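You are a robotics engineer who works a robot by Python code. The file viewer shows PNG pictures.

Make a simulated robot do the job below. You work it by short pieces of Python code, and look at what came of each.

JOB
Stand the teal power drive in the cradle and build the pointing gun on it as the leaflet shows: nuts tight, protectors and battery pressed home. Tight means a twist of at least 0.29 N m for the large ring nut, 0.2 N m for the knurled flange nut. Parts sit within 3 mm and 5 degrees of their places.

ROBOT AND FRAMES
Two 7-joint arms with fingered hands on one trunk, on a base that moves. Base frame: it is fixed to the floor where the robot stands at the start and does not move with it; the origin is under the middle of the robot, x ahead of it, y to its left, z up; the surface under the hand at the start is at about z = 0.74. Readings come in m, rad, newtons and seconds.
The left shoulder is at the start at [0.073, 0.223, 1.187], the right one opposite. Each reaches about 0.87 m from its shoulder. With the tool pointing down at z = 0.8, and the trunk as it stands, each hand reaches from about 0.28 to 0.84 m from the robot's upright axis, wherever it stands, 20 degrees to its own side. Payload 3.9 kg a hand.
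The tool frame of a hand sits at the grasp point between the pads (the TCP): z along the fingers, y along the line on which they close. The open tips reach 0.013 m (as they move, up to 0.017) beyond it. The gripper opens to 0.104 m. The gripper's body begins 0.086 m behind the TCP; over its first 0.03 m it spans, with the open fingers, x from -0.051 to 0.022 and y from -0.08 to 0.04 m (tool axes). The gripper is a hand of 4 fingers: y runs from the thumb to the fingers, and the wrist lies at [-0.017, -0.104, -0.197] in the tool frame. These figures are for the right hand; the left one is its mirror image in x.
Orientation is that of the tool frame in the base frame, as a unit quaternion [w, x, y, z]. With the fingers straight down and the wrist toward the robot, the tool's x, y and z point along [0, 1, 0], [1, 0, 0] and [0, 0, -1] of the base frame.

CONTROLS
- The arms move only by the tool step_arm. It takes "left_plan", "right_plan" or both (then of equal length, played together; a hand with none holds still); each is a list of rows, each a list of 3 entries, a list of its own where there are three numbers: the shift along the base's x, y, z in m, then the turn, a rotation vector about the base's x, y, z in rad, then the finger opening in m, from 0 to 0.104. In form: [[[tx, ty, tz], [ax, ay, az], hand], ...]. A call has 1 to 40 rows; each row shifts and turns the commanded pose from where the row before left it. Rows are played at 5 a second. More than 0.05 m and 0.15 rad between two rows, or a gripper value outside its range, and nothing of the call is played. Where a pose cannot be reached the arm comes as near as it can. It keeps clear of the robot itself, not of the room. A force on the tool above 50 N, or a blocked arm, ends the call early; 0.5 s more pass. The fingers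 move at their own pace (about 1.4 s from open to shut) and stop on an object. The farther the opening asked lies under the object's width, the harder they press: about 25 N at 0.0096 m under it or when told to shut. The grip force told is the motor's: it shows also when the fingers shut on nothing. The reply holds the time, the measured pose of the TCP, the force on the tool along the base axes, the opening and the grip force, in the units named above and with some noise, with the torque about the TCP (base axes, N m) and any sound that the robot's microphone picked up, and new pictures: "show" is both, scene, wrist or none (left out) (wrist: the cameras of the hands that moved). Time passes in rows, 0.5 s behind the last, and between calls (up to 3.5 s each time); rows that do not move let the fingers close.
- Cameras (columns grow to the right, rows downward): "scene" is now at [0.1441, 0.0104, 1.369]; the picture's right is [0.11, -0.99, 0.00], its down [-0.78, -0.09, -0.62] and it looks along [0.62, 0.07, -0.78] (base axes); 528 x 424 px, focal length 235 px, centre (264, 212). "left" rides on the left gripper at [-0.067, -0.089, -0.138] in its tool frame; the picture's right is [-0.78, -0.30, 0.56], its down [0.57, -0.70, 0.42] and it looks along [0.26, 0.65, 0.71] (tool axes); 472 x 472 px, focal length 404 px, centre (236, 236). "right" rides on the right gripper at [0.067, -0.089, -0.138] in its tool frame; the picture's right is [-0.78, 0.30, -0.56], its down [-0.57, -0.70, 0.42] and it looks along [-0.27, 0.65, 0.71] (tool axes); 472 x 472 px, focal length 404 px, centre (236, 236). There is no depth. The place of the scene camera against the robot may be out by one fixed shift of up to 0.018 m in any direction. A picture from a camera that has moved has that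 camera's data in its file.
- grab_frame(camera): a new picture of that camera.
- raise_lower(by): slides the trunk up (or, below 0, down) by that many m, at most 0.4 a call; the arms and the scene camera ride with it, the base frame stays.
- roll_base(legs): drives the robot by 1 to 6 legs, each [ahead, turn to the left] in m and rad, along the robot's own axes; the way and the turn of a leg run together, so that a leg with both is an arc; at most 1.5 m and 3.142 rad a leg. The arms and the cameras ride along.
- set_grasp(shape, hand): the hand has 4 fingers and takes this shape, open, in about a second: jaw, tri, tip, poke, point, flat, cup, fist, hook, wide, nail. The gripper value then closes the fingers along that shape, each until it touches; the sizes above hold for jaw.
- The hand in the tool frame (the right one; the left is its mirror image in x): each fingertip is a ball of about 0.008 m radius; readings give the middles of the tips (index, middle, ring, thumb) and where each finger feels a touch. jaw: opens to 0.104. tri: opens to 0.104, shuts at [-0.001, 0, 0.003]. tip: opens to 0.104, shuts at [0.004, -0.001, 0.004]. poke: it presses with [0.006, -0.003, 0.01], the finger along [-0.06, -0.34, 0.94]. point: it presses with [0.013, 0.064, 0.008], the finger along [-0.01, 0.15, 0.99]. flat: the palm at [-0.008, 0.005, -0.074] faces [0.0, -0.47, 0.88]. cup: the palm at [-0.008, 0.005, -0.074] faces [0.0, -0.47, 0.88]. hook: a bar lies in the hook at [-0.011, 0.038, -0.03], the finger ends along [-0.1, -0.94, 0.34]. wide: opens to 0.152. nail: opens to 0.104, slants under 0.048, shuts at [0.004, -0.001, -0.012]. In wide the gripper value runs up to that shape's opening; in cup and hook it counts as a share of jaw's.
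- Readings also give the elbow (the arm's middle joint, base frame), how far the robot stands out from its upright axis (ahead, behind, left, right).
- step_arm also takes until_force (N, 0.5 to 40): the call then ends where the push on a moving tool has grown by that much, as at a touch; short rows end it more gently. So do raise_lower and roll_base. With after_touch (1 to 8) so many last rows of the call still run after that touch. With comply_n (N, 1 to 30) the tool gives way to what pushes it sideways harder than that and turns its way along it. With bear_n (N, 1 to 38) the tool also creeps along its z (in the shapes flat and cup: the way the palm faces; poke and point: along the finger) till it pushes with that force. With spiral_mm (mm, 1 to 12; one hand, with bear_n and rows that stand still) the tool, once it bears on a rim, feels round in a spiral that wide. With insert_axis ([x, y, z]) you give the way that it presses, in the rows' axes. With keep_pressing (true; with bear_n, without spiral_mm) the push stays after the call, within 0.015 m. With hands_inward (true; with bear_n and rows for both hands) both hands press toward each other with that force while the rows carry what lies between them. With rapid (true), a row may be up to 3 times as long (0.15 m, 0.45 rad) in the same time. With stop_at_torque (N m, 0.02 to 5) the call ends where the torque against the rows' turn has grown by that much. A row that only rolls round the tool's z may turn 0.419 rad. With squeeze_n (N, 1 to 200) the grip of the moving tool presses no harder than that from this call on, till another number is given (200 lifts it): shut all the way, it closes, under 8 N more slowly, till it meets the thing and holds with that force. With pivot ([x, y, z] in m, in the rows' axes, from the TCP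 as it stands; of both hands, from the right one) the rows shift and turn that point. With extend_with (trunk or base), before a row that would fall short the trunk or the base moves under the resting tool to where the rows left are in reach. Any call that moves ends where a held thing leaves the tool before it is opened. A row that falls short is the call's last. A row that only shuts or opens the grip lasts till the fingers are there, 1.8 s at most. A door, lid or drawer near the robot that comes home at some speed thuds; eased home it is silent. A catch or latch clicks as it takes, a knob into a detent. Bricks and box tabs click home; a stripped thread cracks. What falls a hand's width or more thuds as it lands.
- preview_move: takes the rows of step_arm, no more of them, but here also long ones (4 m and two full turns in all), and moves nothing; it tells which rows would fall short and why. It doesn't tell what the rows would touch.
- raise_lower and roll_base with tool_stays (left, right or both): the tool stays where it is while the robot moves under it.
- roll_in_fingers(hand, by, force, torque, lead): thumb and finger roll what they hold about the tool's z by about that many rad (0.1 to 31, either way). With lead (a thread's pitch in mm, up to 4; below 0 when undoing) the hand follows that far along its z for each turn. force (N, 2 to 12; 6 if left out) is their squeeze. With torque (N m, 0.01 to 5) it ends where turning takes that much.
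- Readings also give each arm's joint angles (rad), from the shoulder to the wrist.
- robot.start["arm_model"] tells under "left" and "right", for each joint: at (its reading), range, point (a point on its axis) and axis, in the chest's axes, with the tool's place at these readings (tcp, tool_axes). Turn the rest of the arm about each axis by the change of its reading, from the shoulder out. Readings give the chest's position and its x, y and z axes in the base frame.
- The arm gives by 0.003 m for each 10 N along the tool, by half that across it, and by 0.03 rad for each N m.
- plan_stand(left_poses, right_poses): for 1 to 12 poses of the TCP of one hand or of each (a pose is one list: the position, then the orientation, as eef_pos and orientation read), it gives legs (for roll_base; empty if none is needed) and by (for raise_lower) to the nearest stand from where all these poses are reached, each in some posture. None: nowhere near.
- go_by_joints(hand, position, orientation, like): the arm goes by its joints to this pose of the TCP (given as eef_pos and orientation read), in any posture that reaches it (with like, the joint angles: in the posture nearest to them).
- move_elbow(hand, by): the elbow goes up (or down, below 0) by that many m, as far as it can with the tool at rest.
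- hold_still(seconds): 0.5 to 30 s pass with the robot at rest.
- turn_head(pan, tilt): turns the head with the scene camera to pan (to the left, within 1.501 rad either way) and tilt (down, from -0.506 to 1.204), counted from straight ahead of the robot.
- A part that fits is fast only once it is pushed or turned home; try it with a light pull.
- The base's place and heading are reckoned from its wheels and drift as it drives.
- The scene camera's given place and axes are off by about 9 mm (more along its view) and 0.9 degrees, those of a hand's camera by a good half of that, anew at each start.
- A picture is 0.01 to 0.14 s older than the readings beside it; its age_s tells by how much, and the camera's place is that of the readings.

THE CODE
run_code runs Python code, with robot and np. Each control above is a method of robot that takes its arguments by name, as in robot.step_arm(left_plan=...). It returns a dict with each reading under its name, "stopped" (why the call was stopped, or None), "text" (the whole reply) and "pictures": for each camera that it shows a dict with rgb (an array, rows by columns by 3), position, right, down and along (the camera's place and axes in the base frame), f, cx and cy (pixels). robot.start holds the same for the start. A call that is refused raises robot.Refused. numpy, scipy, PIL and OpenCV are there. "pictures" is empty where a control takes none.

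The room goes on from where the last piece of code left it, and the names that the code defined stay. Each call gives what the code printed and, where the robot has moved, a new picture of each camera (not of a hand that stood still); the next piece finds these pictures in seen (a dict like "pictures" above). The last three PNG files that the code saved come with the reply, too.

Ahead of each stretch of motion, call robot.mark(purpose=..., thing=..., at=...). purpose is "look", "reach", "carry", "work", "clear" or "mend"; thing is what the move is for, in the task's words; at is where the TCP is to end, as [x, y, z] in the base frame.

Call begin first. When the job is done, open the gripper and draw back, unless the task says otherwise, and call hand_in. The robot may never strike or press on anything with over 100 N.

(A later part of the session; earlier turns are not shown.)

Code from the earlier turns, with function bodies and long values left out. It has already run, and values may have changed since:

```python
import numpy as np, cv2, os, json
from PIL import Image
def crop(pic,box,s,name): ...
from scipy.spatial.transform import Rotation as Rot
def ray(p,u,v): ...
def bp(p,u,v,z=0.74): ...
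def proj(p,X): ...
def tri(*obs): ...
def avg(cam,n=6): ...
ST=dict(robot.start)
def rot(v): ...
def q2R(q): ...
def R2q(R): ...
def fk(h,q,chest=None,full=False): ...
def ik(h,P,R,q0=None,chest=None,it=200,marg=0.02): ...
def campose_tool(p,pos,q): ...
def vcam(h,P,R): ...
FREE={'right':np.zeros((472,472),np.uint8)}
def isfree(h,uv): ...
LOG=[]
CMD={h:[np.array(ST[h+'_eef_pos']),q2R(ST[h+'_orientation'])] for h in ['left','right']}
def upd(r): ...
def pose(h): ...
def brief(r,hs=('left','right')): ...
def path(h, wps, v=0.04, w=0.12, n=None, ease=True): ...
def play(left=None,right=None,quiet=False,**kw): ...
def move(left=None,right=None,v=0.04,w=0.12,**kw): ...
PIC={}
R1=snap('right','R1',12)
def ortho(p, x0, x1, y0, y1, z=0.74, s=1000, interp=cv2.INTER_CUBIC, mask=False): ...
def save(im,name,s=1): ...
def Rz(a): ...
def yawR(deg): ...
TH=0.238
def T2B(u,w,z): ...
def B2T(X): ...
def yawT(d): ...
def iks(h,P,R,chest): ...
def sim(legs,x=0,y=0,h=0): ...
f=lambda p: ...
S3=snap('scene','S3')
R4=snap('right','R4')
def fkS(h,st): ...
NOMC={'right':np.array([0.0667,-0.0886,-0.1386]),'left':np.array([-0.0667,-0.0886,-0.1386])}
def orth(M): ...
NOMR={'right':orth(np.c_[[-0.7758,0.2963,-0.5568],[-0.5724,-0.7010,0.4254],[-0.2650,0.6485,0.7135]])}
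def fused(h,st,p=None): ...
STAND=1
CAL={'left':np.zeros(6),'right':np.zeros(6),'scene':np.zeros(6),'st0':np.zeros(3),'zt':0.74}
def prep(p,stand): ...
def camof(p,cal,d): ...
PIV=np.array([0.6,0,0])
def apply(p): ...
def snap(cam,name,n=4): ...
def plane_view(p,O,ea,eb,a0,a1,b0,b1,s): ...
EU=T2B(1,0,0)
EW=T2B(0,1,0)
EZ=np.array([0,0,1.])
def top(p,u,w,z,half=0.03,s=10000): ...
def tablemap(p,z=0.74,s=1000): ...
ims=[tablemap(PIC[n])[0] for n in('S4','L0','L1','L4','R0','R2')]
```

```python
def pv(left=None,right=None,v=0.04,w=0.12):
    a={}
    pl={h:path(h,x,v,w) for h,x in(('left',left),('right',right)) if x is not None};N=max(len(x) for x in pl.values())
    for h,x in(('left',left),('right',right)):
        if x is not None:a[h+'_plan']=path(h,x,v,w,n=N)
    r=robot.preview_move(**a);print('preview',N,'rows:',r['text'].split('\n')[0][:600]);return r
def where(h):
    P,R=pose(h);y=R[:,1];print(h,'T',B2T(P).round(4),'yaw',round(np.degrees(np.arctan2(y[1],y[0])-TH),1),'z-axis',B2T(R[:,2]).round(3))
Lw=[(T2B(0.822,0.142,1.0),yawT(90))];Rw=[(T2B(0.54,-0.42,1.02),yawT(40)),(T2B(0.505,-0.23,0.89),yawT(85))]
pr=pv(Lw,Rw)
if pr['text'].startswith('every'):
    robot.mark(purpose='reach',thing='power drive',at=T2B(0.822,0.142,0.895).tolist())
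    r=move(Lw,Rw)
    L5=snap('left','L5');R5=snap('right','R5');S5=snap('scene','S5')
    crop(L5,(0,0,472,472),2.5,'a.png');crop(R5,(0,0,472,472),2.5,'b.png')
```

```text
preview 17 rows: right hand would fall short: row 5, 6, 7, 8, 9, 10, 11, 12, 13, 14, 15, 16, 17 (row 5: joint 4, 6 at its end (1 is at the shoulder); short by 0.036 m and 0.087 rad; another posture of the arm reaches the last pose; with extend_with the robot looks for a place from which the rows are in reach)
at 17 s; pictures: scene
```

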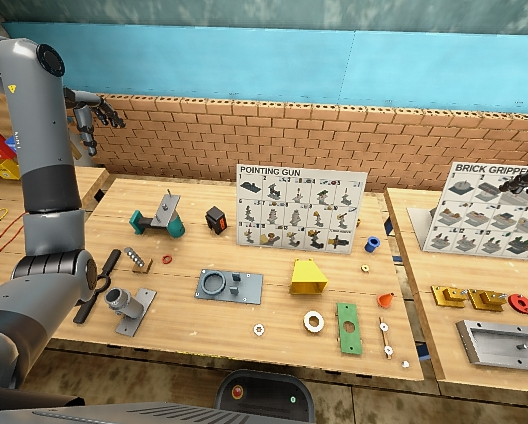

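```python
def chest(dz=0): return (np.array(ST['chest position'])+[0,0,dz],np.array(ST['chest axes']).T)
def track(h,wps,dz=0,verbose=True):
    P,R=CMD[h];P=P+[0,0,dz];q=np.array(ST[h+'_joint angles']);worst=0
    sv=CMD[h];CMD[h]=[P,R];rows=path(h,wps);CMD[h]=sv
    for d,rv,o in rows:
        P=P+d;R=rot(rv)@R;q,a,b=ik(h,P,R,q,chest(dz),it=40,marg=0.03);worst=max(worst,a+0.3*b)
    if verbose: print(h,'worst',round(worst,4),'q',q.round(2))
    return worst,q
Rw=[(T2B(0.6,-0.55,0.97),yawT(30)),(T2B(0.515,-0.24,0.88),yawT(85))]
track('right',Rw);track('left',Lw)
pr=pv(Lw,Rw)
if pr['text'].startswith('every'):
    robot.mark(purpose='reach',thing='power drive',at=T2B(0.822,0.142,0.895).tolist())
    r=move(Lw,Rw)
    L5=snap('left','L5');R5=snap('right','R5');S5=snap('scene','S5')
    crop(L5,(0,0,472,472),2.5,'a.png');crop(R5,(0,0,472,472),2.5,'b.png')
```

```text
right worst 0.0 q [-0.18  0.31 -0.77  2.13  0.52 -1.29 -0.71]
left worst 0.0 q [ 0.62  0.12  0.15  1.16 -0.59 -1.73  1.45]
preview 16 rows: every row is in reach
left meas-cmd mm [-1.1  0.3  2.2] rad [ 0.002 -0.002 -0.001]
right meas-cmd mm [-1.4  0.1  0.1] rad [-0.     0.    -0.001]
t 20.4 stopped: None
  left P [0.7643, 0.3321, 1.0022] F [-0.3, 0.1, 0.1] T [0.01, 0.01, -0.01] open 0.1039 grip 0.1 q [0.6, 0.16, 0.09, 1.19, -0.52, -1.75, 1.47]
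  right P [0.5557, -0.1117, 0.8801] F [-0.1, -0.2, 0.3] T [0.02, -0.02, 0.0] open 0.1036 grip 0.1 q [-0.18, 0.31, -0.78, 2.14, 0.51, -1.29, -0.71]
   left joints allow a turn about the tool's z of : [3.142, -0.873]
   right joints allow a turn about the tool's z of : [0.873, -4.189]
at 20 s; pictures: scene, right, left, a.png, b.png
```

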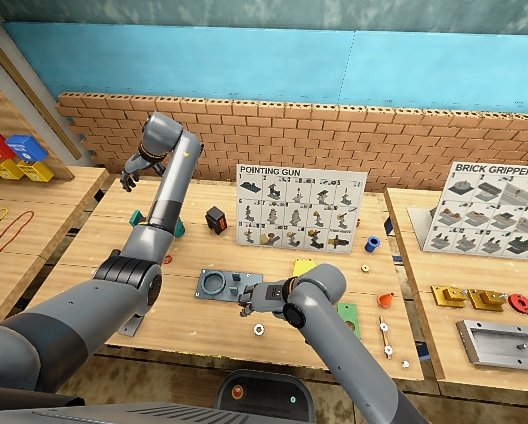

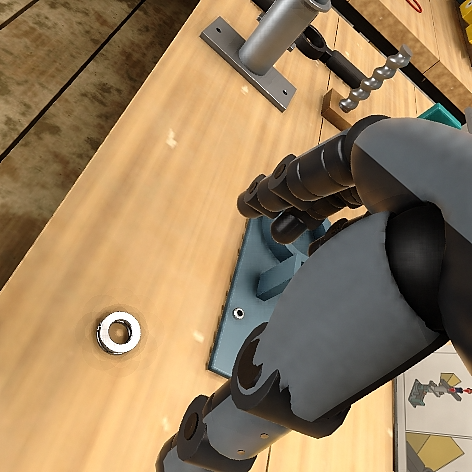

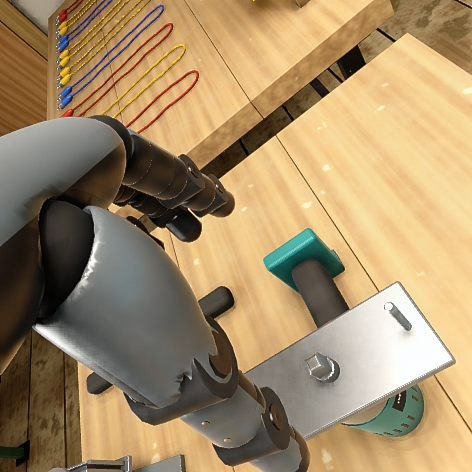

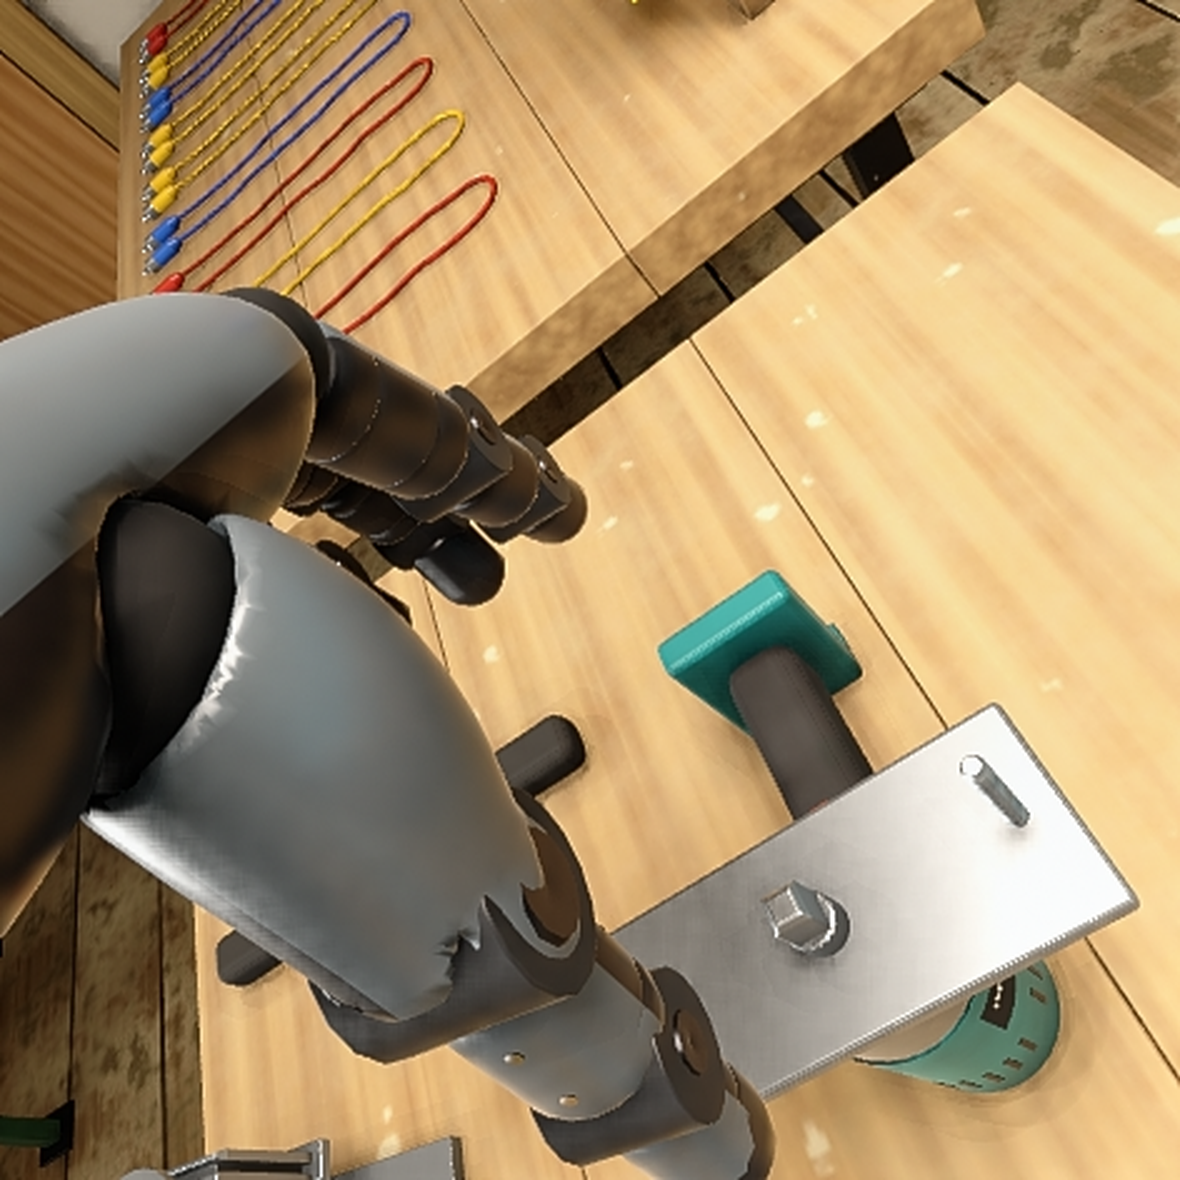

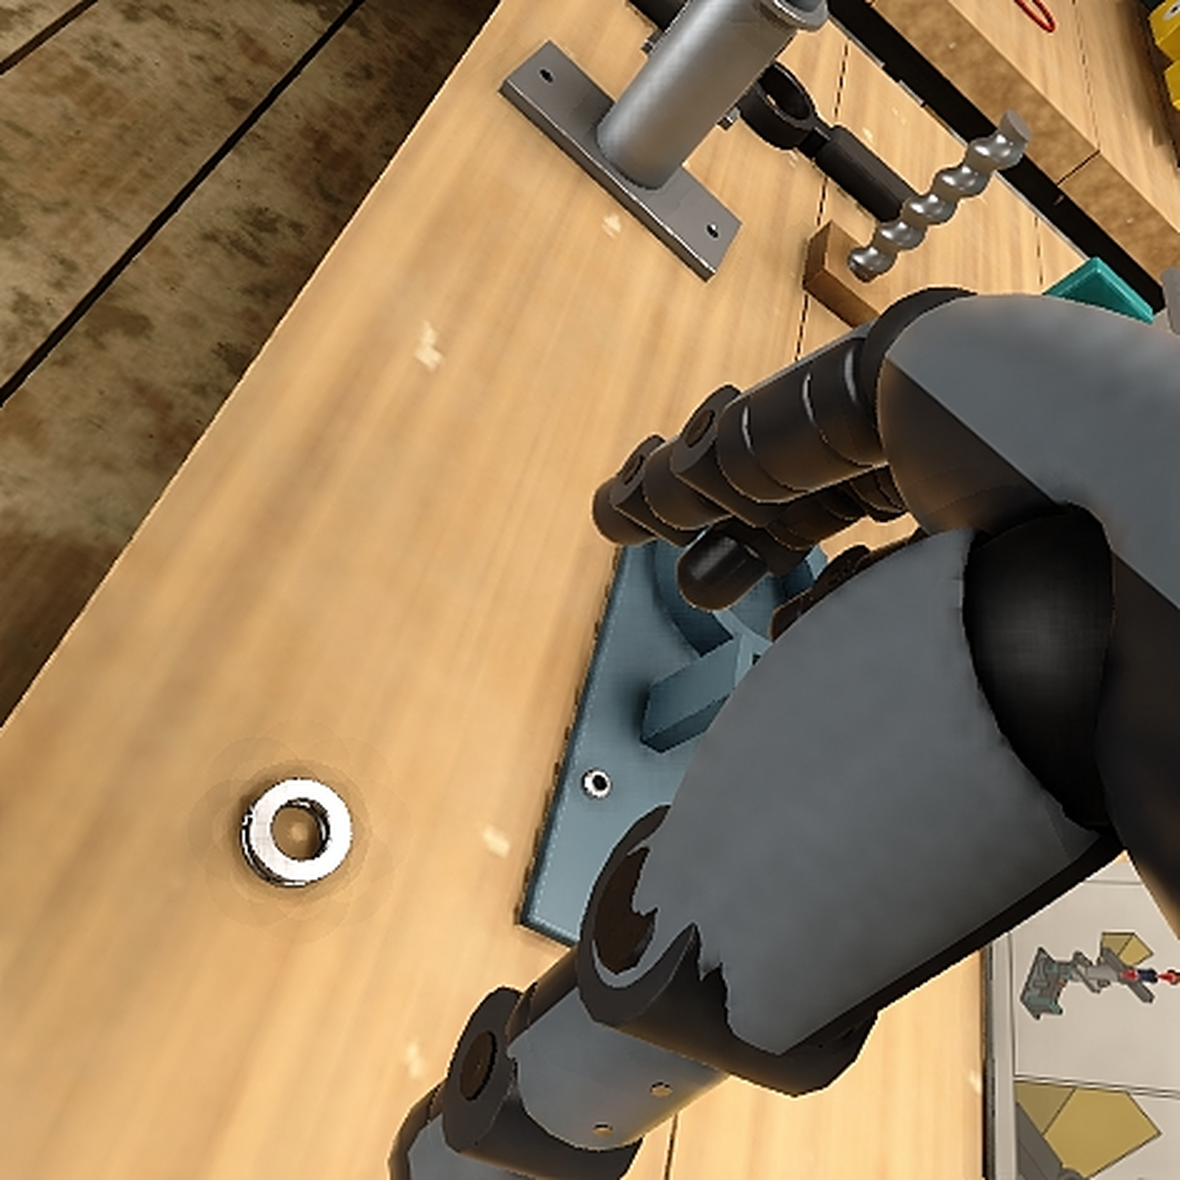

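```python
from scipy.sparse import lil_matrix
LM={}
def addlm(n,obs,plane=None,sig=0.6,X=None):
    d=LM.setdefault(n,dict(obs={},plane=plane,X=X))
    for k,uv in obs.items(): d['obs'][k]=(np.array(uv,float),sig)
    if d['X'] is None:
        o=[(PIC[k],*v[0]) for k,v in d['obs'].items()]
        d['X']=bp(*o[0],z=CAL['zt']) if plane=='table' else tri(*o)[0]
s25=lambda a,b:(a/2.5,b/2.5)
addlm('flFL',dict(L1=s25(790,316),L5=s25(998,703)))
addlm('flFR',dict(L1=s25(897,206),L5=s25(1140,905),L0=s25(385,273)))
addlm('studF',dict(L1=s25(821,193),L5=s25(972,768),L0=s25(299,272)))
addlm('barH',dict(L0=s25(941,1112),R5=s25(546,75),S0=(140+264/7,120+1022/7)))
addlm('scNR',dict(R5=s25(597,783),S0=(140+1033/7,120+690/7),S4=(685/2.8,60+671/2.8)))
addlm('scNL',dict(L0=s25(1062,525),S0=(140+698/7,120+727/7),S4=(553/2.8,60+656/2.8)))
addlm('scFL',dict(L0=s25(924,436),S0=(140+690/7,120+594/7),S4=(570/2.8,60+592/2.8)))
addlm('gHF',dict(R0=s25(590,776),R2=(167/3,486/3),S0=(290+638/7,120+602/7),S4=(971/2.8,60+692/2.8)))
addlm('gHN',dict(R2=(92/3,754/3),S0=(290+750/7,120+797/7),S4=(984/2.8,60+807/2.8)))
addlm('coupT',dict(R2=(462/3,31/3),R4=(120/5,927/5)))
addlm('slvT',dict(R2=(524/3,167/3),R4=(64/5,1266/5)))
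addlm('lfTR',dict(R0=s25(962,95),R4=(163/5,148/5),S0=(376,82.1),S4=(1029/2.8,60+316/2.8)))
addlm('lfBL',dict(L0=s25(897,215),R1=(72/2.8,985/2.8),S0=(260.3,179.4)))
addlm('bearT',dict(R5=s25(301,829),S0=(290+143/7,120+832/7),S4=(724/2.8,60+754/2.8)))
TIPOBS={'left':[],'right':[]}
def BA(verbose=True,free_cal=True,pics=None):
    names=[n for n,d in LM.items() if len(d['obs'])>=2 or d['plane']=='fixed']
    pn=sorted({k for n in names for k in LM[n]['obs']})
    stn=sorted(k for k in CAL if k.startswith('st'))
    x0=np.r_[CAL['left'],CAL['right'],CAL['scene'],CAL['zt'],np.concatenate([CAL[k] for k in stn])]
    nc=len(x0);x0=np.r_[x0,np.concatenate([PIC[k]['d'] for k in pn]),np.concatenate([LM[n]['X'] for n in names])]
    oi=[];oj=[];ouv=[];osg=[]
    for j,n in enumerate(names):
        for k,(uv,sg) in LM[n]['obs'].items(): oi.append(pn.index(k));oj.append(j);ouv.append(uv);osg.append(sg)
    oi,oj,ouv,osg=map(np.array,(oi,oj,ouv,osg));tb=np.array([j for j,n in enumerate(names) if LM[n]['plane']=='table'],int)
    F=np.array([PIC[k]['f'] for k in pn]);CC=np.array([[PIC[k]['cx'],PIC[k]['cy']] for k in pn])
    def un(x):
        cal={'left':x[:6],'right':x[6:12],'scene':x[12:18],'zt':x[18]}
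        for i,k in enumerate(stn): cal[k]=x[19+3*i:22+3*i]
        return cal,x[nc:nc+6*len(pn)].reshape(-1,6),x[nc+6*len(pn):].reshape(-1,3)
    def rep(x):
        cal,D,X=un(x);cm=[camof(PIC[k],cal,D[i]) for i,k in enumerate(pn)]
        C=np.array([c[0] for c in cm]);M=np.array([c[1] for c in cm])
        Y=np.einsum('nij,ni->nj',M[oi],X[oj]-C[oi]);return Y[:,:2]/Y[:,2:]*F[oi,None]+CC[oi]-ouv
    def f(x):
        cal,D,X=un(x);e=rep(x)/osg[:,None];n=np.linalg.norm(e,axis=1,keepdims=True);e=e/np.sqrt(np.sqrt(1+(n/2)**2*1.0))/np.sqrt(np.sqrt(1+(n/4)**2))
        sh=np.r_[[0.0035]*3,[0.006]*3]
        return np.r_[e.ravel(),cal['left']/sh,cal['right']/sh,cal['scene']/np.r_[[0.011]*3,[0.01]*3],(cal['zt']-0.74)/0.005,np.concatenate([cal[k]/[0.01,0.01,0.02] for k in stn]),(D/np.r_[[0.00045]*3,[0.001]*3]).ravel(),(X[tb,2]-cal['zt'])/0.0001]
    m=len(f(x0));Sp=lil_matrix((m,len(x0)),dtype=int);no=len(oi)
    for t in range(no):
        Sp[2*t:2*t+2,:nc]=1;Sp[2*t:2*t+2,nc+6*oi[t]:nc+6*oi[t]+6]=1;b=nc+6*len(pn)+3*oj[t];Sp[2*t:2*t+2,b:b+3]=1
    for t in range(nc+6*len(pn)): Sp[2*no+t,t]=1
    for t,j in enumerate(tb): Sp[2*no+nc+6*len(pn)+t,18]=1;Sp[2*no+nc+6*len(pn)+t,nc+6*len(pn)+3*j+2]=1
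    from scipy.optimize._numdiff import approx_derivative,group_columns
    Sp=Sp.tocsr();grp=group_columns(Sp);x=x0.copy();lam=1e-3;c0=(f(x)**2).sum()
    for it in range(25):
        J=approx_derivative(f,x,method='2-point',abs_step=1e-6,sparsity=(Sp,grp));H=(J.T@J).toarray();g=J.T@f(x)
        for k in range(8):
            dx=-np.linalg.solve(H+lam*np.diag(np.diag(H))*1e-3,g);c1=(f(x+dx)**2).sum()
            if c1<c0: break
            lam*=10
        if c1>=c0: break
        x=x+dx;lam/=10;done=c0-c1<1e-3;c0=c1
        if done:break
    sd=np.sqrt(np.diag(np.linalg.inv(H)))
    cal,D,X=un(x);CAL.update(cal)
    for i,k in enumerate(pn): PIC[k]['d']=D[i]
    for j,n in enumerate(names): LM[n]['X']=X[j];LM[n]['sd']=sd[nc+6*len(pn)+3*j:][:3]
    for p in PIC.values(): apply(p)
    e=rep(x)
    if verbose:
        print('obs',no,'rms px',np.sqrt((e**2).mean()).round(2),'median',np.median(np.linalg.norm(e,axis=1)).round(2),'zt',round(cal['zt'],4),'+-',sd[18].round(4))
        for i,k in enumerate(('left','right','scene')): print(k,(cal[k]*1000).round(1),'+-',(sd[6*i:6*i+6]*1000).round(1))
        for k in stn: print(k,(cal[k]*1000).round(1))
        print('pose noise rms mm/mrad',np.sqrt((D**2).mean(0)).round(5)*1000)
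    return [(names[oj[t]],pn[oi[t]],e[t]) for t in range(no)]
E=BA()
print([(a,b,e.round(1).tolist()) for a,b,e in E if np.linalg.norm(e)>0.8])
for n,d in LM.items(): print(n,B2T(d['X']).round(4))
```

```text
obs 41 rms px 440.09 median 0.21 zt 0.74 +- 0.005
left [  0.    3.1  -1.6  -3.3  -0.6 -12.5] +- [2.2 1.9 2.5 4.3 3.7 3.7]
right [-0.4  0.8  1.4 -5.7  3.8  1.1] +- [2.2 2.3 2.7 4.4 4.  3. ]
scene [ 5.2  2.6 -0.3 -2.1  2.4  1. ] +- [5.4 4.6 3.  5.4 6.7 3.2]
st0 [-0.2  0.3  4.3]
pose noise rms mm/mrad [0.06 0.07 0.04 0.22 0.2  0.11]
[('flFL', 'L1', [-1789.7, 280.4]), ('flFL', 'L5', [-39.0, -3549.5]), ('flFR', 'L0', [0.9, 0.7])]
flFL [-46.1028 -64.7155 -26.609 ]
flFR [0.8831 0.1106 0.8834]
studF [0.8713 0.1392 0.9244]
barH [0.4564 0.1748 0.7546]
scNR [ 0.5813 -0.164   0.7551]
scNL [ 0.5808 -0.0088  0.7529]
scFL [ 0.6599 -0.0083  0.7531]
gHF [ 0.5904 -0.4839  0.7597]
gHN [ 0.4768 -0.4841  0.7626]
coupT [ 0.9246 -0.559   0.7781]
slvT [ 0.8208 -0.5947  0.7947]
lfTR [ 0.9334 -0.5189  1.0105]
lfBL [ 0.7831 -0.1006  0.7433]
bearT [ 0.4988 -0.2191  0.7515]
at 20 s; pictures: none, as the robot has not moved
```

```python
import inspect,re
src=open(os.path.join(os.getcwd(),'now.json')).read() if False else None
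ROB=[lambda e,n:e/np.sqrt(np.sqrt(1+(n/2)**2))]
def BA(verbose=True):
    names=[n for n,d in LM.items() if len(d['obs'])>=2]
    pn=sorted({k for n in names for k in LM[n]['obs']})
    stn=sorted(k for k in CAL if k.startswith('st'))
    x0=np.r_[CAL['left'],CAL['right'],CAL['scene'],CAL['zt'],np.concatenate([CAL[k] for k in stn])]
    nc=len(x0);x0=np.r_[x0,np.concatenate([PIC[k]['d'] for k in pn]),np.concatenate([LM[n]['X'] for n in names])]
    oi=[];oj=[];ouv=[];osg=[]
    for j,n in enumerate(names):
        for k,(uv,sg) in LM[n]['obs'].items(): oi.append(pn.index(k));oj.append(j);ouv.append(uv);osg.append(sg)
    oi,oj,ouv,osg=map(np.array,(oi,oj,ouv,osg));tb=np.array([j for j,n in enumerate(names) if LM[n]['plane']=='table'],int)
    F=np.array([PIC[k]['f'] for k in pn]);CC=np.array([[PIC[k]['cx'],PIC[k]['cy']] for k in pn])
    def un(x):
        cal={'left':x[:6],'right':x[6:12],'scene':x[12:18],'zt':x[18]}
        for i,k in enumerate(stn): cal[k]=x[19+3*i:22+3*i]
        return cal,x[nc:nc+6*len(pn)].reshape(-1,6),x[nc+6*len(pn):].reshape(-1,3)
    def rep(x):
        cal,D,X=un(x);cm=[camof(PIC[k],cal,D[i]) for i,k in enumerate(pn)]
        C=np.array([c[0] for c in cm]);M=np.array([c[1] for c in cm])
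        Y=np.einsum('nij,ni->nj',M[oi],X[oj]-C[oi]);return Y[:,:2]/Y[:,2:]*F[oi,None]+CC[oi]-ouv
    def f(x):
        cal,D,X=un(x);e=rep(x)/osg[:,None];e=ROB[0](e,np.linalg.norm(e,axis=1,keepdims=True))
        sh=np.r_[[0.0035]*3,[0.006]*3]
        return np.r_[e.ravel(),cal['left']/sh,cal['right']/sh,cal['scene']/np.r_[[0.011]*3,[0.01]*3],(cal['zt']-ZTP[0])/ZTP[1],np.concatenate([cal[k]/[0.01,0.01,0.02] for k in stn]),(D/np.r_[[0.00045]*3,[0.001]*3]).ravel(),(X[tb,2]-cal['zt'])/0.0001]
    m=len(f(x0));Sp=lil_matrix((m,len(x0)),dtype=int);no=len(oi)
    for t in range(no):
        Sp[2*t:2*t+2,:nc]=1;Sp[2*t:2*t+2,nc+6*oi[t]:nc+6*oi[t]+6]=1;b=nc+6*len(pn)+3*oj[t];Sp[2*t:2*t+2,b:b+3]=1
    for t in range(nc+6*len(pn)): Sp[2*no+t,t]=1
    for t,j in enumerate(tb): Sp[2*no+nc+6*len(pn)+t,18]=1;Sp[2*no+nc+6*len(pn)+t,nc+6*len(pn)+3*j+2]=1
    from scipy.optimize._numdiff import approx_derivative,group_columns
    Sp=Sp.tocsr();grp=group_columns(Sp);x=x0.copy();lam=1e-3;c0=(f(x)**2).sum()
    for it in range(30):
        J=approx_derivative(f,x,method='2-point',abs_step=1e-6,sparsity=(Sp,grp));H=(J.T@J).toarray();g=J.T@f(x)
        for k in range(10):
            dx=-np.linalg.solve(H+lam*np.diag(np.diag(H))*1e-3+np.eye(len(x))*10,g)*0.8;c1=(f(x+dx)**2).sum()
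            if c1<c0: break
            lam*=10
        if c1>=c0: break
        x=x+dx;lam/=10;done=c0-c1<2e-3;c0=c1
        if done:break
    sd=np.sqrt(np.diag(np.linalg.inv(H)))
    cal,D,X=un(x);CAL.update(cal)
    for i,k in enumerate(pn): PIC[k]['d']=D[i]
    for j,n in enumerate(names): LM[n]['X']=X[j];LM[n]['sd']=sd[nc+6*len(pn)+3*j:][:3]
    for p in PIC.values(): apply(p)
    e=rep(x)
    if verbose:
        print('obs',no,'rms px',np.sqrt((e**2).mean()).round(2),'median',np.median(np.linalg.norm(e,axis=1)).round(2),'zt',round(cal['zt'],4),'+-',sd[18].round(4))
        for i,k in enumerate(('left','right','scene')): print(k,(cal[k]*1000).round(1),'+-',(sd[6*i:6*i+6]*1000).round(1))
        for k in stn: print(k,(cal[k]*1000).round(1))
        print('pose noise rms mm/mrad',np.sqrt((D**2).mean(0)).round(5)*1000)
    return [(names[oj[t]],pn[oi[t]],e[t]) for t in range(no)]
ZTP=[0.742,0.006]
LM['flFL']['X']=tri(*[(PIC[k],*v[0]) for k,v in LM['flFL']['obs'].items()])[0]
E=BA(False)
def specks(p):
    s=2000;im,ok=plane_view(p,T2B(0,0,CAL['zt']),-EW,-EU,-0.53,0.66,-1.09,-0.43,s)
    f=im.astype(np.float32);Rr,Gg,Bb=f[...,0],f[...,1],f[...,2]
    wood=ok&(Rr>150)&(Gg>0.68*Rr)&(Gg<1.0*Rr+2)&(Bb>0.36*Rr)&(Bb<0.93*Rr)
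    good=cv2.erode(cv2.morphologyEx(wood.astype(np.uint8),cv2.MORPH_CLOSE,np.ones((7,7))),np.ones((37,37)))>0
    b=cv2.GaussianBlur(Bb,(0,0),2.0);bg=cv2.medianBlur(im[...,2].copy(),51).astype(np.float32)
    hp=b-bg; hp=hp-np.clip(cv2.morphologyEx(hp,cv2.MORPH_OPEN,np.ones((1,61))),0,None)
    n,lab,stt,cen=cv2.connectedComponentsWithStats((hp>11).astype(np.uint8));out=[]
    for i in range(1,n):
        x,y,w,h,a=stt[i]
        if a<20 or w>56 or h>46 or not good[int(cen[i,1]),int(cen[i,0])]: continue
        sub=hp[y:y+h,x:x+w]*(lab[y:y+h,x:x+w]==i)
        if sub.max()<19: continue
        wt=np.clip(sub-0.45*sub.max(),0,None);yy,xx=np.mgrid[y:y+h,x:x+w]
        cx=(wt*xx).sum()/wt.sum()+0.5;cy=(wt*yy).sum()/wt.sum()+0.5
        X=T2B(1.09-cy/s,0.53-cx/s,CAL['zt']);out.append((X,proj(p,X)))
    return out
NSP=[0]
def addspecks(p,tol=0.006):
    k=0
    for X,uv in specks(p):
        c=[(np.linalg.norm(d['X'][:2]-X[:2]),n) for n,d in LM.items() if d['plane']=='table']
        if c and min(c)[0]<tol: n=min(c)[1];k+=1
        else: NSP[0]+=1;n='sp%d'%NSP[0]
        dist=np.linalg.norm(X-p['position']);sg=max(0.45,0.0004*p['f']/dist)
        addlm(n,{p['name']:uv},'table',sg,X)
    return k
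for n in['L1','L5','L4','L0','R5','R0','R2','R4','R1','S0','S2','S3','S4','S5']: print(n,addspecks(PIC[n]),end='; ')
def prune(E,th=2.5):
    k=0
    for a,b,e in E:
        if np.linalg.norm(e)/LM[a]['obs'][b][1]>th*1.4: del LM[a]['obs'][b];k+=1
    return k
E=BA();print('pruned',prune(E));E=BA()
for n,d in LM.items():
    if d['plane'] is None: print(n,B2T(d['X']).round(4),(d['sd']*1000).round(1))
```

```text
L1 0; L5 2; L4 3; L0 2; R5 1; R0 0; R2 0; R4 0; R1 0; S0 14; S2 25; S3 23; S4 22; S5 19; obs 192 rms px 0.15 median 0.11 zt 0.7426 +- 0.002
left [  0.2   2.4  -2.5  -5.7   0.1 -13.5] +- [1.6 1.2 1.7 2.1 2.3 1.6]
right [-0.6  1.1  2.4 -8.1  1.9 -0.2] +- [1.8 1.9 1.9 4.1 3.5 2.1]
scene [ 6.3  2.7  1.8 -3.2  0.6  2.2] +- [1.9 2.2 1.8 2.1 2.  1.4]
st0 [0.6 0.2 4.9]
pose noise rms mm/mrad [0.1  0.12 0.05 0.39 0.33 0.2 ]
pruned 0
obs 192 rms px 0.15 median 0.11 zt 0.7426 +- 0.002
left [  0.2   2.4  -2.5  -5.7   0.1 -13.5] +- [1.6 1.2 1.7 2.1 2.3 1.6]
right [-0.6  1.1  2.4 -8.1  1.9 -0.2] +- [1.8 1.9 1.9 4.1 3.5 2.1]
scene [ 6.3  2.7  1.8 -3.2  0.6  2.2] +- [1.9 2.2 1.8 2.1 2.  1.4]
st0 [0.6 0.2 4.9]
pose noise rms mm/mrad [0.1  0.12 0.05 0.39 0.33 0.2 ]
flFL [0.8837 0.1672 0.8836] [0.8 0.8 2.1]
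flFR [0.8839 0.1101 0.8834] [0.8 0.7 2.1]
studF [0.872  0.1388 0.9244] [0.8 0.8 2.1]
barH [0.4567 0.1743 0.7523] [1.  1.3 2.6]
scNR [ 0.582  -0.1638  0.7528] [1.3 1.7 3.1]
scNL [ 0.5802 -0.0094  0.7544] [1.9 1.  3.6]
scFL [ 0.6592 -0.0088  0.7543] [2.4 1.  3.6]
gHF [ 0.5907 -0.4842  0.7572] [1.8 1.  3. ]
gHN [ 0.478  -0.4846  0.7583] [1.8 1.  3.6]
coupT [ 0.9237 -0.5589  0.7756] [2.6 1.4 3.6]
slvT [ 0.8198 -0.5946  0.7926] [2.1 1.2 3.2]
lfTR [ 0.9339 -0.5186  1.0075] [2.  1.1 2.5]
lfBL [ 0.7822 -0.1006  0.7444] [1.4 1.  2. ]
bearT [ 0.4993 -0.2191  0.7491] [1.  1.3 3.4]
at 20 s; pictures: none, as the robot has not moved
```

```python
def gray(im,sig,hp):
    g=im.astype(np.float32)@np.array([0.2,0.35,0.45],np.float32);return cv2.GaussianBlur(g,(0,0),sig)-cv2.GaussianBlur(g,(0,0),hp)
def resol(p,X,n):
    d=X-p['position'];dn=np.linalg.norm(d);return (d@p['along'])/p['f']/np.sqrt(max(abs(d@n)/dn,0.05))
def match(ref,p,X,ea,eb,half=0.012,srch=0.005,minc=0.8):
    n=np.cross(ea,eb);rs=max(resol(ref,X,n),resol(p,X,n));s=3/rs;half=max(half,6*rs)
    k=int(half*s);m=int(max(srch,2*rs)*s)
    A,oa=plane_view(ref,X,ea,eb,-(k+m)/s,(k+m)/s,-(k+m)/s,(k+m)/s,s);B,ob=plane_view(p,X,ea,eb,-(k+m)/s,(k+m)/s,-(k+m)/s,(k+m)/s,s)
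    if not oa[m:-m,m:-m].all() or not ob[m//2:-m//2,m//2:-m//2].all(): return None
    a=gray(A,2.0,12)[m:-m,m:-m];b=gray(B,2.0,12);c=cv2.matchTemplate(b,a,cv2.TM_CCOEFF_NORMED)
    j,i=np.unravel_index(c.argmax(),c.shape)
    if c[j,i]<minc or min(i,j)<2 or max(i,j)>2*m-2: return None
    Hh=np.array([[c[j,i+1]+c[j,i-1]-2*c[j,i],(c[j+1,i+1]+c[j-1,i-1]-c[j+1,i-1]-c[j-1,i+1])/4],[0,c[j+1,i]+c[j-1,i]-2*c[j,i]]]);Hh[1,0]=Hh[0,1]
    ev=np.linalg.eigvalsh(Hh)
    if ev.max()>-0.008: return None
    d=-np.linalg.solve(Hh,np.array([c[j,i+1]-c[j,i-1],c[j+1,i]-c[j-1,i]])/2)
    Y=X+ea*(i+d[0]-m)/s+eb*(j+d[1]-m)/s
    return proj(p,Y),c[j,i],rs
BLl=LM['lfBL']['X'];TRl=LM['lfTR']['X'];la=-EW;lb=(TRl-BLl)-((TRl-BLl)@la)*la;Hl=np.linalg.norm(lb);lb/=Hl
def leafmatch(pics,create=True):
    k=0
    for a in np.arange(0.03,0.41,0.04):
        for b in np.arange(0.03,Hl-0.02,0.045):
            nm='lf_%d_%d'%(a*1000,b*1000)
            if nm in LM: X=LM[nm]['X'];ref=PIC[LM[nm]['ref']];X=LM[nm]['X']
            else:
                if not create: continue
                X=BLl+a*la+b*lb;c=[(resol(PIC[n],X,np.cross(la,lb)),n) for n in('R1','R0','R2','L0') if isfree(PIC[n]['cam'],proj(PIC[n],X+0.018*np.array([la+lb,la-lb,-la+lb,-la-lb]))).all()]
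                if not c: continue
                ref=PIC[min(c)[1]];addlm(nm,{ref['name']:proj(ref,X)},None,0.4,X);LM[nm]['ref']=ref['name']
            o,d=ray(ref,*LM[nm]['obs'][ref['name']][0]);X=o+d*((X-o)@d)
            for n in pics:
                if n==ref['name'] or (X-PIC[n]['position'])@PIC[n]['along']<0.05: continue
                r=match(ref,PIC[n],X,la,lb,0.014)
                if r: LM[nm]['obs'][n]=(r[0],0.45);k+=1
    return k
print(leafmatch(['R0','R1','R2','R4','R5','L0','S0','S3','S4']))
def tablematch(pics):
    k=0
    for nm,dd in LM.items():
        if dd['plane']!='table' or not dd['obs']: continue
        X=dd['X']
        for n in pics:
            if n in dd['obs'] or (X-PIC[n]['position'])@PIC[n]['along']<0.05: continue
            ref=PIC[min((resol(PIC[q],X,EZ),q) for q in dd['obs'])[1]];X0=bp(ref,*dd['obs'][ref['name']][0],z=CAL['zt'])
            r=match(ref,PIC[n],X0,-EW,-EU,0.01,0.004,0.75)
            if r: dd['obs'][n]=(r[0],max(0.5,0.35*r[2]/resol(PIC[n],X,EZ)));k+=1
    return k
print(tablematch(list(PIC)))
E=BA(False);print('pruned',prune(E));E=BA()
from collections import Counter
print(Counter(b for a,b,e in E))
for n,d in LM.items():
    if d['plane'] is None and n[:3]!='lf_': print(n,B2T(d['X']).round(4),(d['sd']*1000).round(1))
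def toolpose(p):
    h=p['cam'];k=CAL[h];M=np.c_[p['right'],p['down'],p['along']];M0=M@rot(k[3:]).T;c0=p['position']-M0@k[:3];R=M0@NOMR[h].T
    return c0-R@NOMC[h],R
def toolcam(h):
    k=CAL[h];M=NOMR[h]@rot(k[3:]);return dict(position=NOMC[h]+NOMR[h]@k[:3],right=M[:,0],down=M[:,1],along=M[:,2],f=404.4,cx=236,cy=236)
def vcam(h,P,R):
    t=toolcam(h);return dict(position=P+R@t['position'],right=R@t['right'],down=R@t['down'],along=R@t['along'],f=404.4,cx=236,cy=236)
def view(p,box,s,name=None,circles=(),pts=(),lines=(),grid=10,gamma=1.0):
    rgb=p['rgb'] if gamma==1 else (255*(p['rgb']/255.)**gamma).astype(np.uint8)
    box=[int(round(b)) for b in box]
    im=np.array(Image.fromarray(rgb).crop(box).resize((int((box[2]-box[0])*s),int((box[3]-box[1])*s)),Image.BICUBIC))
    T=lambda uv:((np.atleast_2d(uv)-box[:2])*s-0.5)
    for (u,v,r) in circles: cv2.circle(im,tuple((T([u,v])[0]*16).astype(int).tolist()),int(r*s*16),(0,255,0),1,cv2.LINE_AA,4)
    for uv in pts:
        q=T(uv)[0];cv2.drawMarker(im,(int(round(q[0])),int(round(q[1]))),(255,0,255),cv2.MARKER_CROSS,12,1)
    for L in lines: cv2.polylines(im,[(T(L)*16).astype(np.int32)],False,(0,255,0),1,cv2.LINE_AA,4)
    if grid:
        for u in range(-(-box[0]//grid)*grid,box[2],grid):
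            x=int((u-box[0])*s);cv2.line(im,(x,0),(x,8),(255,0,0),1);cv2.putText(im,str(u),(x+1,18),0,0.35,(255,0,0),1)
        for v in range(-(-box[1]//grid)*grid,box[3],grid):
            y=int((v-box[1])*s);cv2.line(im,(0,y),(8,y),(255,0,0),1);cv2.putText(im,str(v),(9,y+4),0,0.35,(255,0,0),1)
    if name: Image.fromarray(im).save(name)
    return im
ims=[]
for h,p,box in(('left',L5,(140,170,250,260)),('right',R5,(222,170,332,260))):
    t=toolcam(h);c=[(*proj(t,x),0.008*404.4/((np.array(x)-t['position'])@t['along'])) for x in ST[h+'_fingertips']]
    ims.append(view(p,box,7,circles=c,gamma=0.6))
save(np.hstack(ims),'a.png')
```

```text
176
126
pruned 0
obs 580 rms px 0.17 median 0.09 zt 0.7412 +- 0.0016
left [  0.6   2.8  -0.9  -6.2   1.  -13.4] +- [1.4 1.1 1.3 2.  2.2 1.4]
right [-0.2  1.7  4.2 -9.4 -0.8  0.6] +- [1.  1.2 1.4 2.  1.9 1.3]
scene [ 6.7  3.2  3.4 -3.9  0.2  2.5] +- [1.2 1.7 1.4 1.6 1.4 1.1]
st0 [0.8 0.2 5.3]
pose noise rms mm/mrad [0.11 0.13 0.09 0.43 0.37 0.14]
Counter({'S4': 103, 'S0': 100, 'S3': 98, 'S2': 52, 'R0': 49, 'S1': 41, 'R1': 33, 'S5': 29, 'L0': 20, 'L5': 15, 'L1': 13, 'R2': 9, 'R5': 8, 'L4': 7, 'R4': 3})
flFL [0.8836 0.1674 0.8823] [0.8 0.8 1.7]
flFR [0.8838 0.1104 0.8819] [0.7 0.7 1.7]
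studF [0.8719 0.1391 0.923 ] [0.8 0.7 1.7]
barH [0.4573 0.1747 0.7499] [0.9 1.1 1.9]
scNR [ 0.5821 -0.1638  0.7513] [1.2 1.6 2.7]
scNL [ 0.5811 -0.0092  0.7522] [1.8 0.9 3.3]
scFL [ 0.6601 -0.0086  0.752 ] [2.3 0.9 3.4]
gHF [ 0.5912 -0.4846  0.7549] [1.5 0.8 2.5]
gHN [ 0.4786 -0.485   0.756 ] [1.5 0.9 3.3]
coupT [ 0.9231 -0.5591  0.7737] [2.4 1.2 2.7]
slvT [ 0.8193 -0.5948  0.7908] [1.9 1.  2.5]
lfTR [ 0.9346 -0.5191  1.0049] [1.7 0.9 1.9]
lfBL [ 0.7821 -0.0998  0.7432] [1.  0.8 1.9]
bearT [ 0.4995 -0.2191  0.748 ] [0.8 1.3 3.1]
at 20 s; pictures: a.png
```

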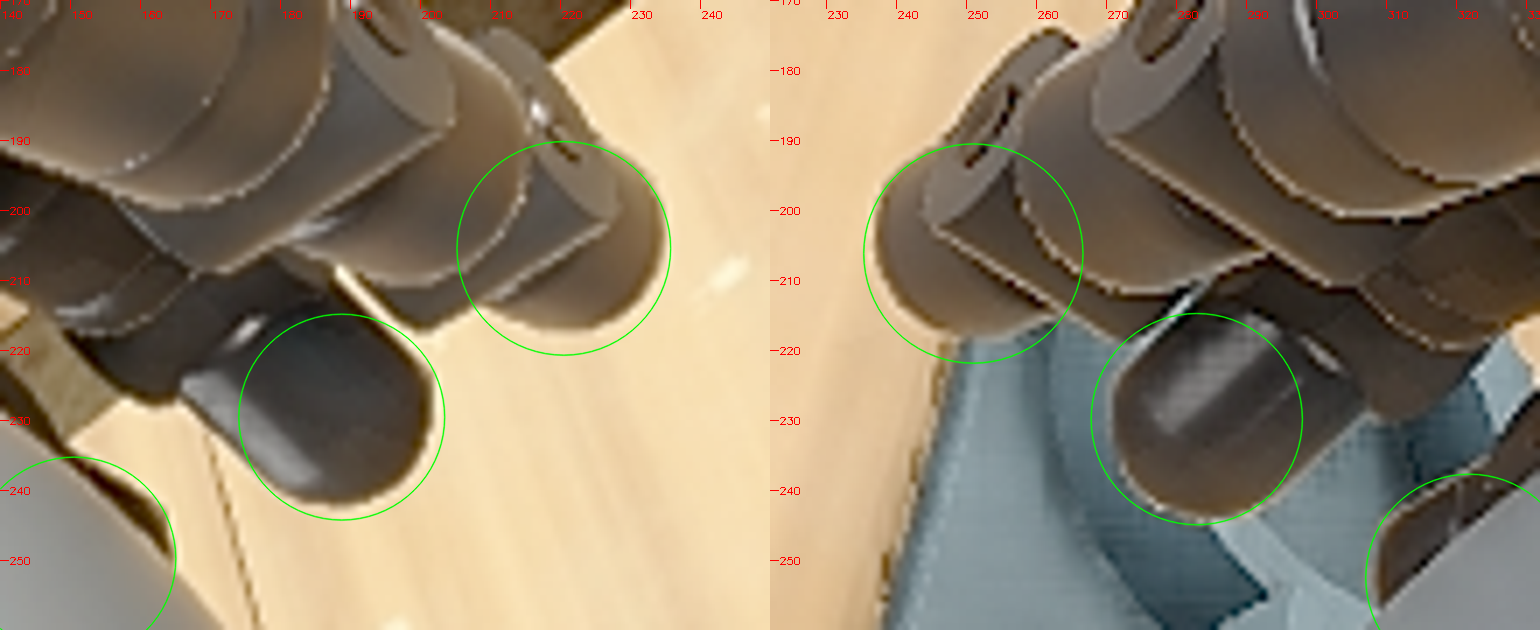

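```python
def tv(p,u,w,z,half=0.03,px=600,tick=0.005,circ=(),gamma=1.0,marks=(),polys=()):
    # top view in the table frame at height z: up=+u, left=+w; labels in mm
    s=px/(2*half);im=plane_view(p,T2B(u,w,z),-EW,-EU,-half,half,-half,half,s)[0]
    if gamma!=1: im=(255*(im/255.)**gamma).astype(np.uint8)
    im=np.ascontiguousarray(im)
    XY=lambda uu,ww:((w+half-ww)*s-0.5,(u+half-uu)*s-0.5)
    for k in np.arange(np.ceil((w-half)/tick),np.floor((w+half)/tick)+1):
        x=int(round(XY(0,k*tick)[0]));cv2.line(im,(x,0),(x,7),(255,0,0),1)
        if k%2==0: cv2.putText(im,'%d'%round(k*tick*1000),(x-12,19),0,0.38,(255,0,0),1)
    for k in np.arange(np.ceil((u-half)/tick),np.floor((u+half)/tick)+1):
        y=int(round(XY(k*tick,0)[1]));cv2.line(im,(0,y),(7,y),(255,0,0),1)
        if k%2==0: cv2.putText(im,'%d'%round(k*tick*1000),(9,y+4),0,0.38,(255,0,0),1)
    for (cu,cw,r) in circ:
        x,y=XY(cu,cw);cv2.circle(im,(int(x*16),int(y*16)),int(r*s*16),(0,255,0),1,cv2.LINE_AA,4)
    for (cu,cw) in marks:
        x,y=XY(cu,cw);cv2.drawMarker(im,(int(round(x)),int(round(y))),(255,0,255),cv2.MARKER_CROSS,14,1)
    for pl in polys: cv2.polylines(im,[(np.array([XY(*q) for q in pl])*16).astype(np.int32)],True,(0,255,0),1,cv2.LINE_AA,4)
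    cv2.putText(im,'%s z=%.4f'%(p.get('name',''),z),(px-150,px-8),0,0.45,(255,0,255),1)
    return im
def grid(ims,name,cols=3):
    h=max(i.shape[0] for i in ims);w=max(i.shape[1] for i in ims)
    ims=[np.pad(i,((0,h-i.shape[0]),(0,w-i.shape[1]),(0,0))) for i in ims]
    while len(ims)%cols: ims.append(np.zeros_like(ims[0]))
    Image.fromarray(np.vstack([np.hstack(ims[i:i+cols]) for i in range(0,len(ims),cols)])).save(name)
grid([tv(PIC[n],0.815,0.139,0.882,0.08,560,0.01) for n in('L5','L1','L4')]+[tv(PIC[n],0.815,0.139,0.909,0.02,560) for n in('L5','L1','L4')],'a.png')
grid([tv(PIC[n],0.62,-0.07,0.765,0.08,560,0.01,gamma=0.7) for n in('L0','R5','S4')]+[tv(PIC[n],0.62,-0.09,0.749,0.13,560,0.01,gamma=0.7) for n in('L0','R5','S4')],'b.png')
```

```text
at 20 s; pictures: a.png, b.png
```

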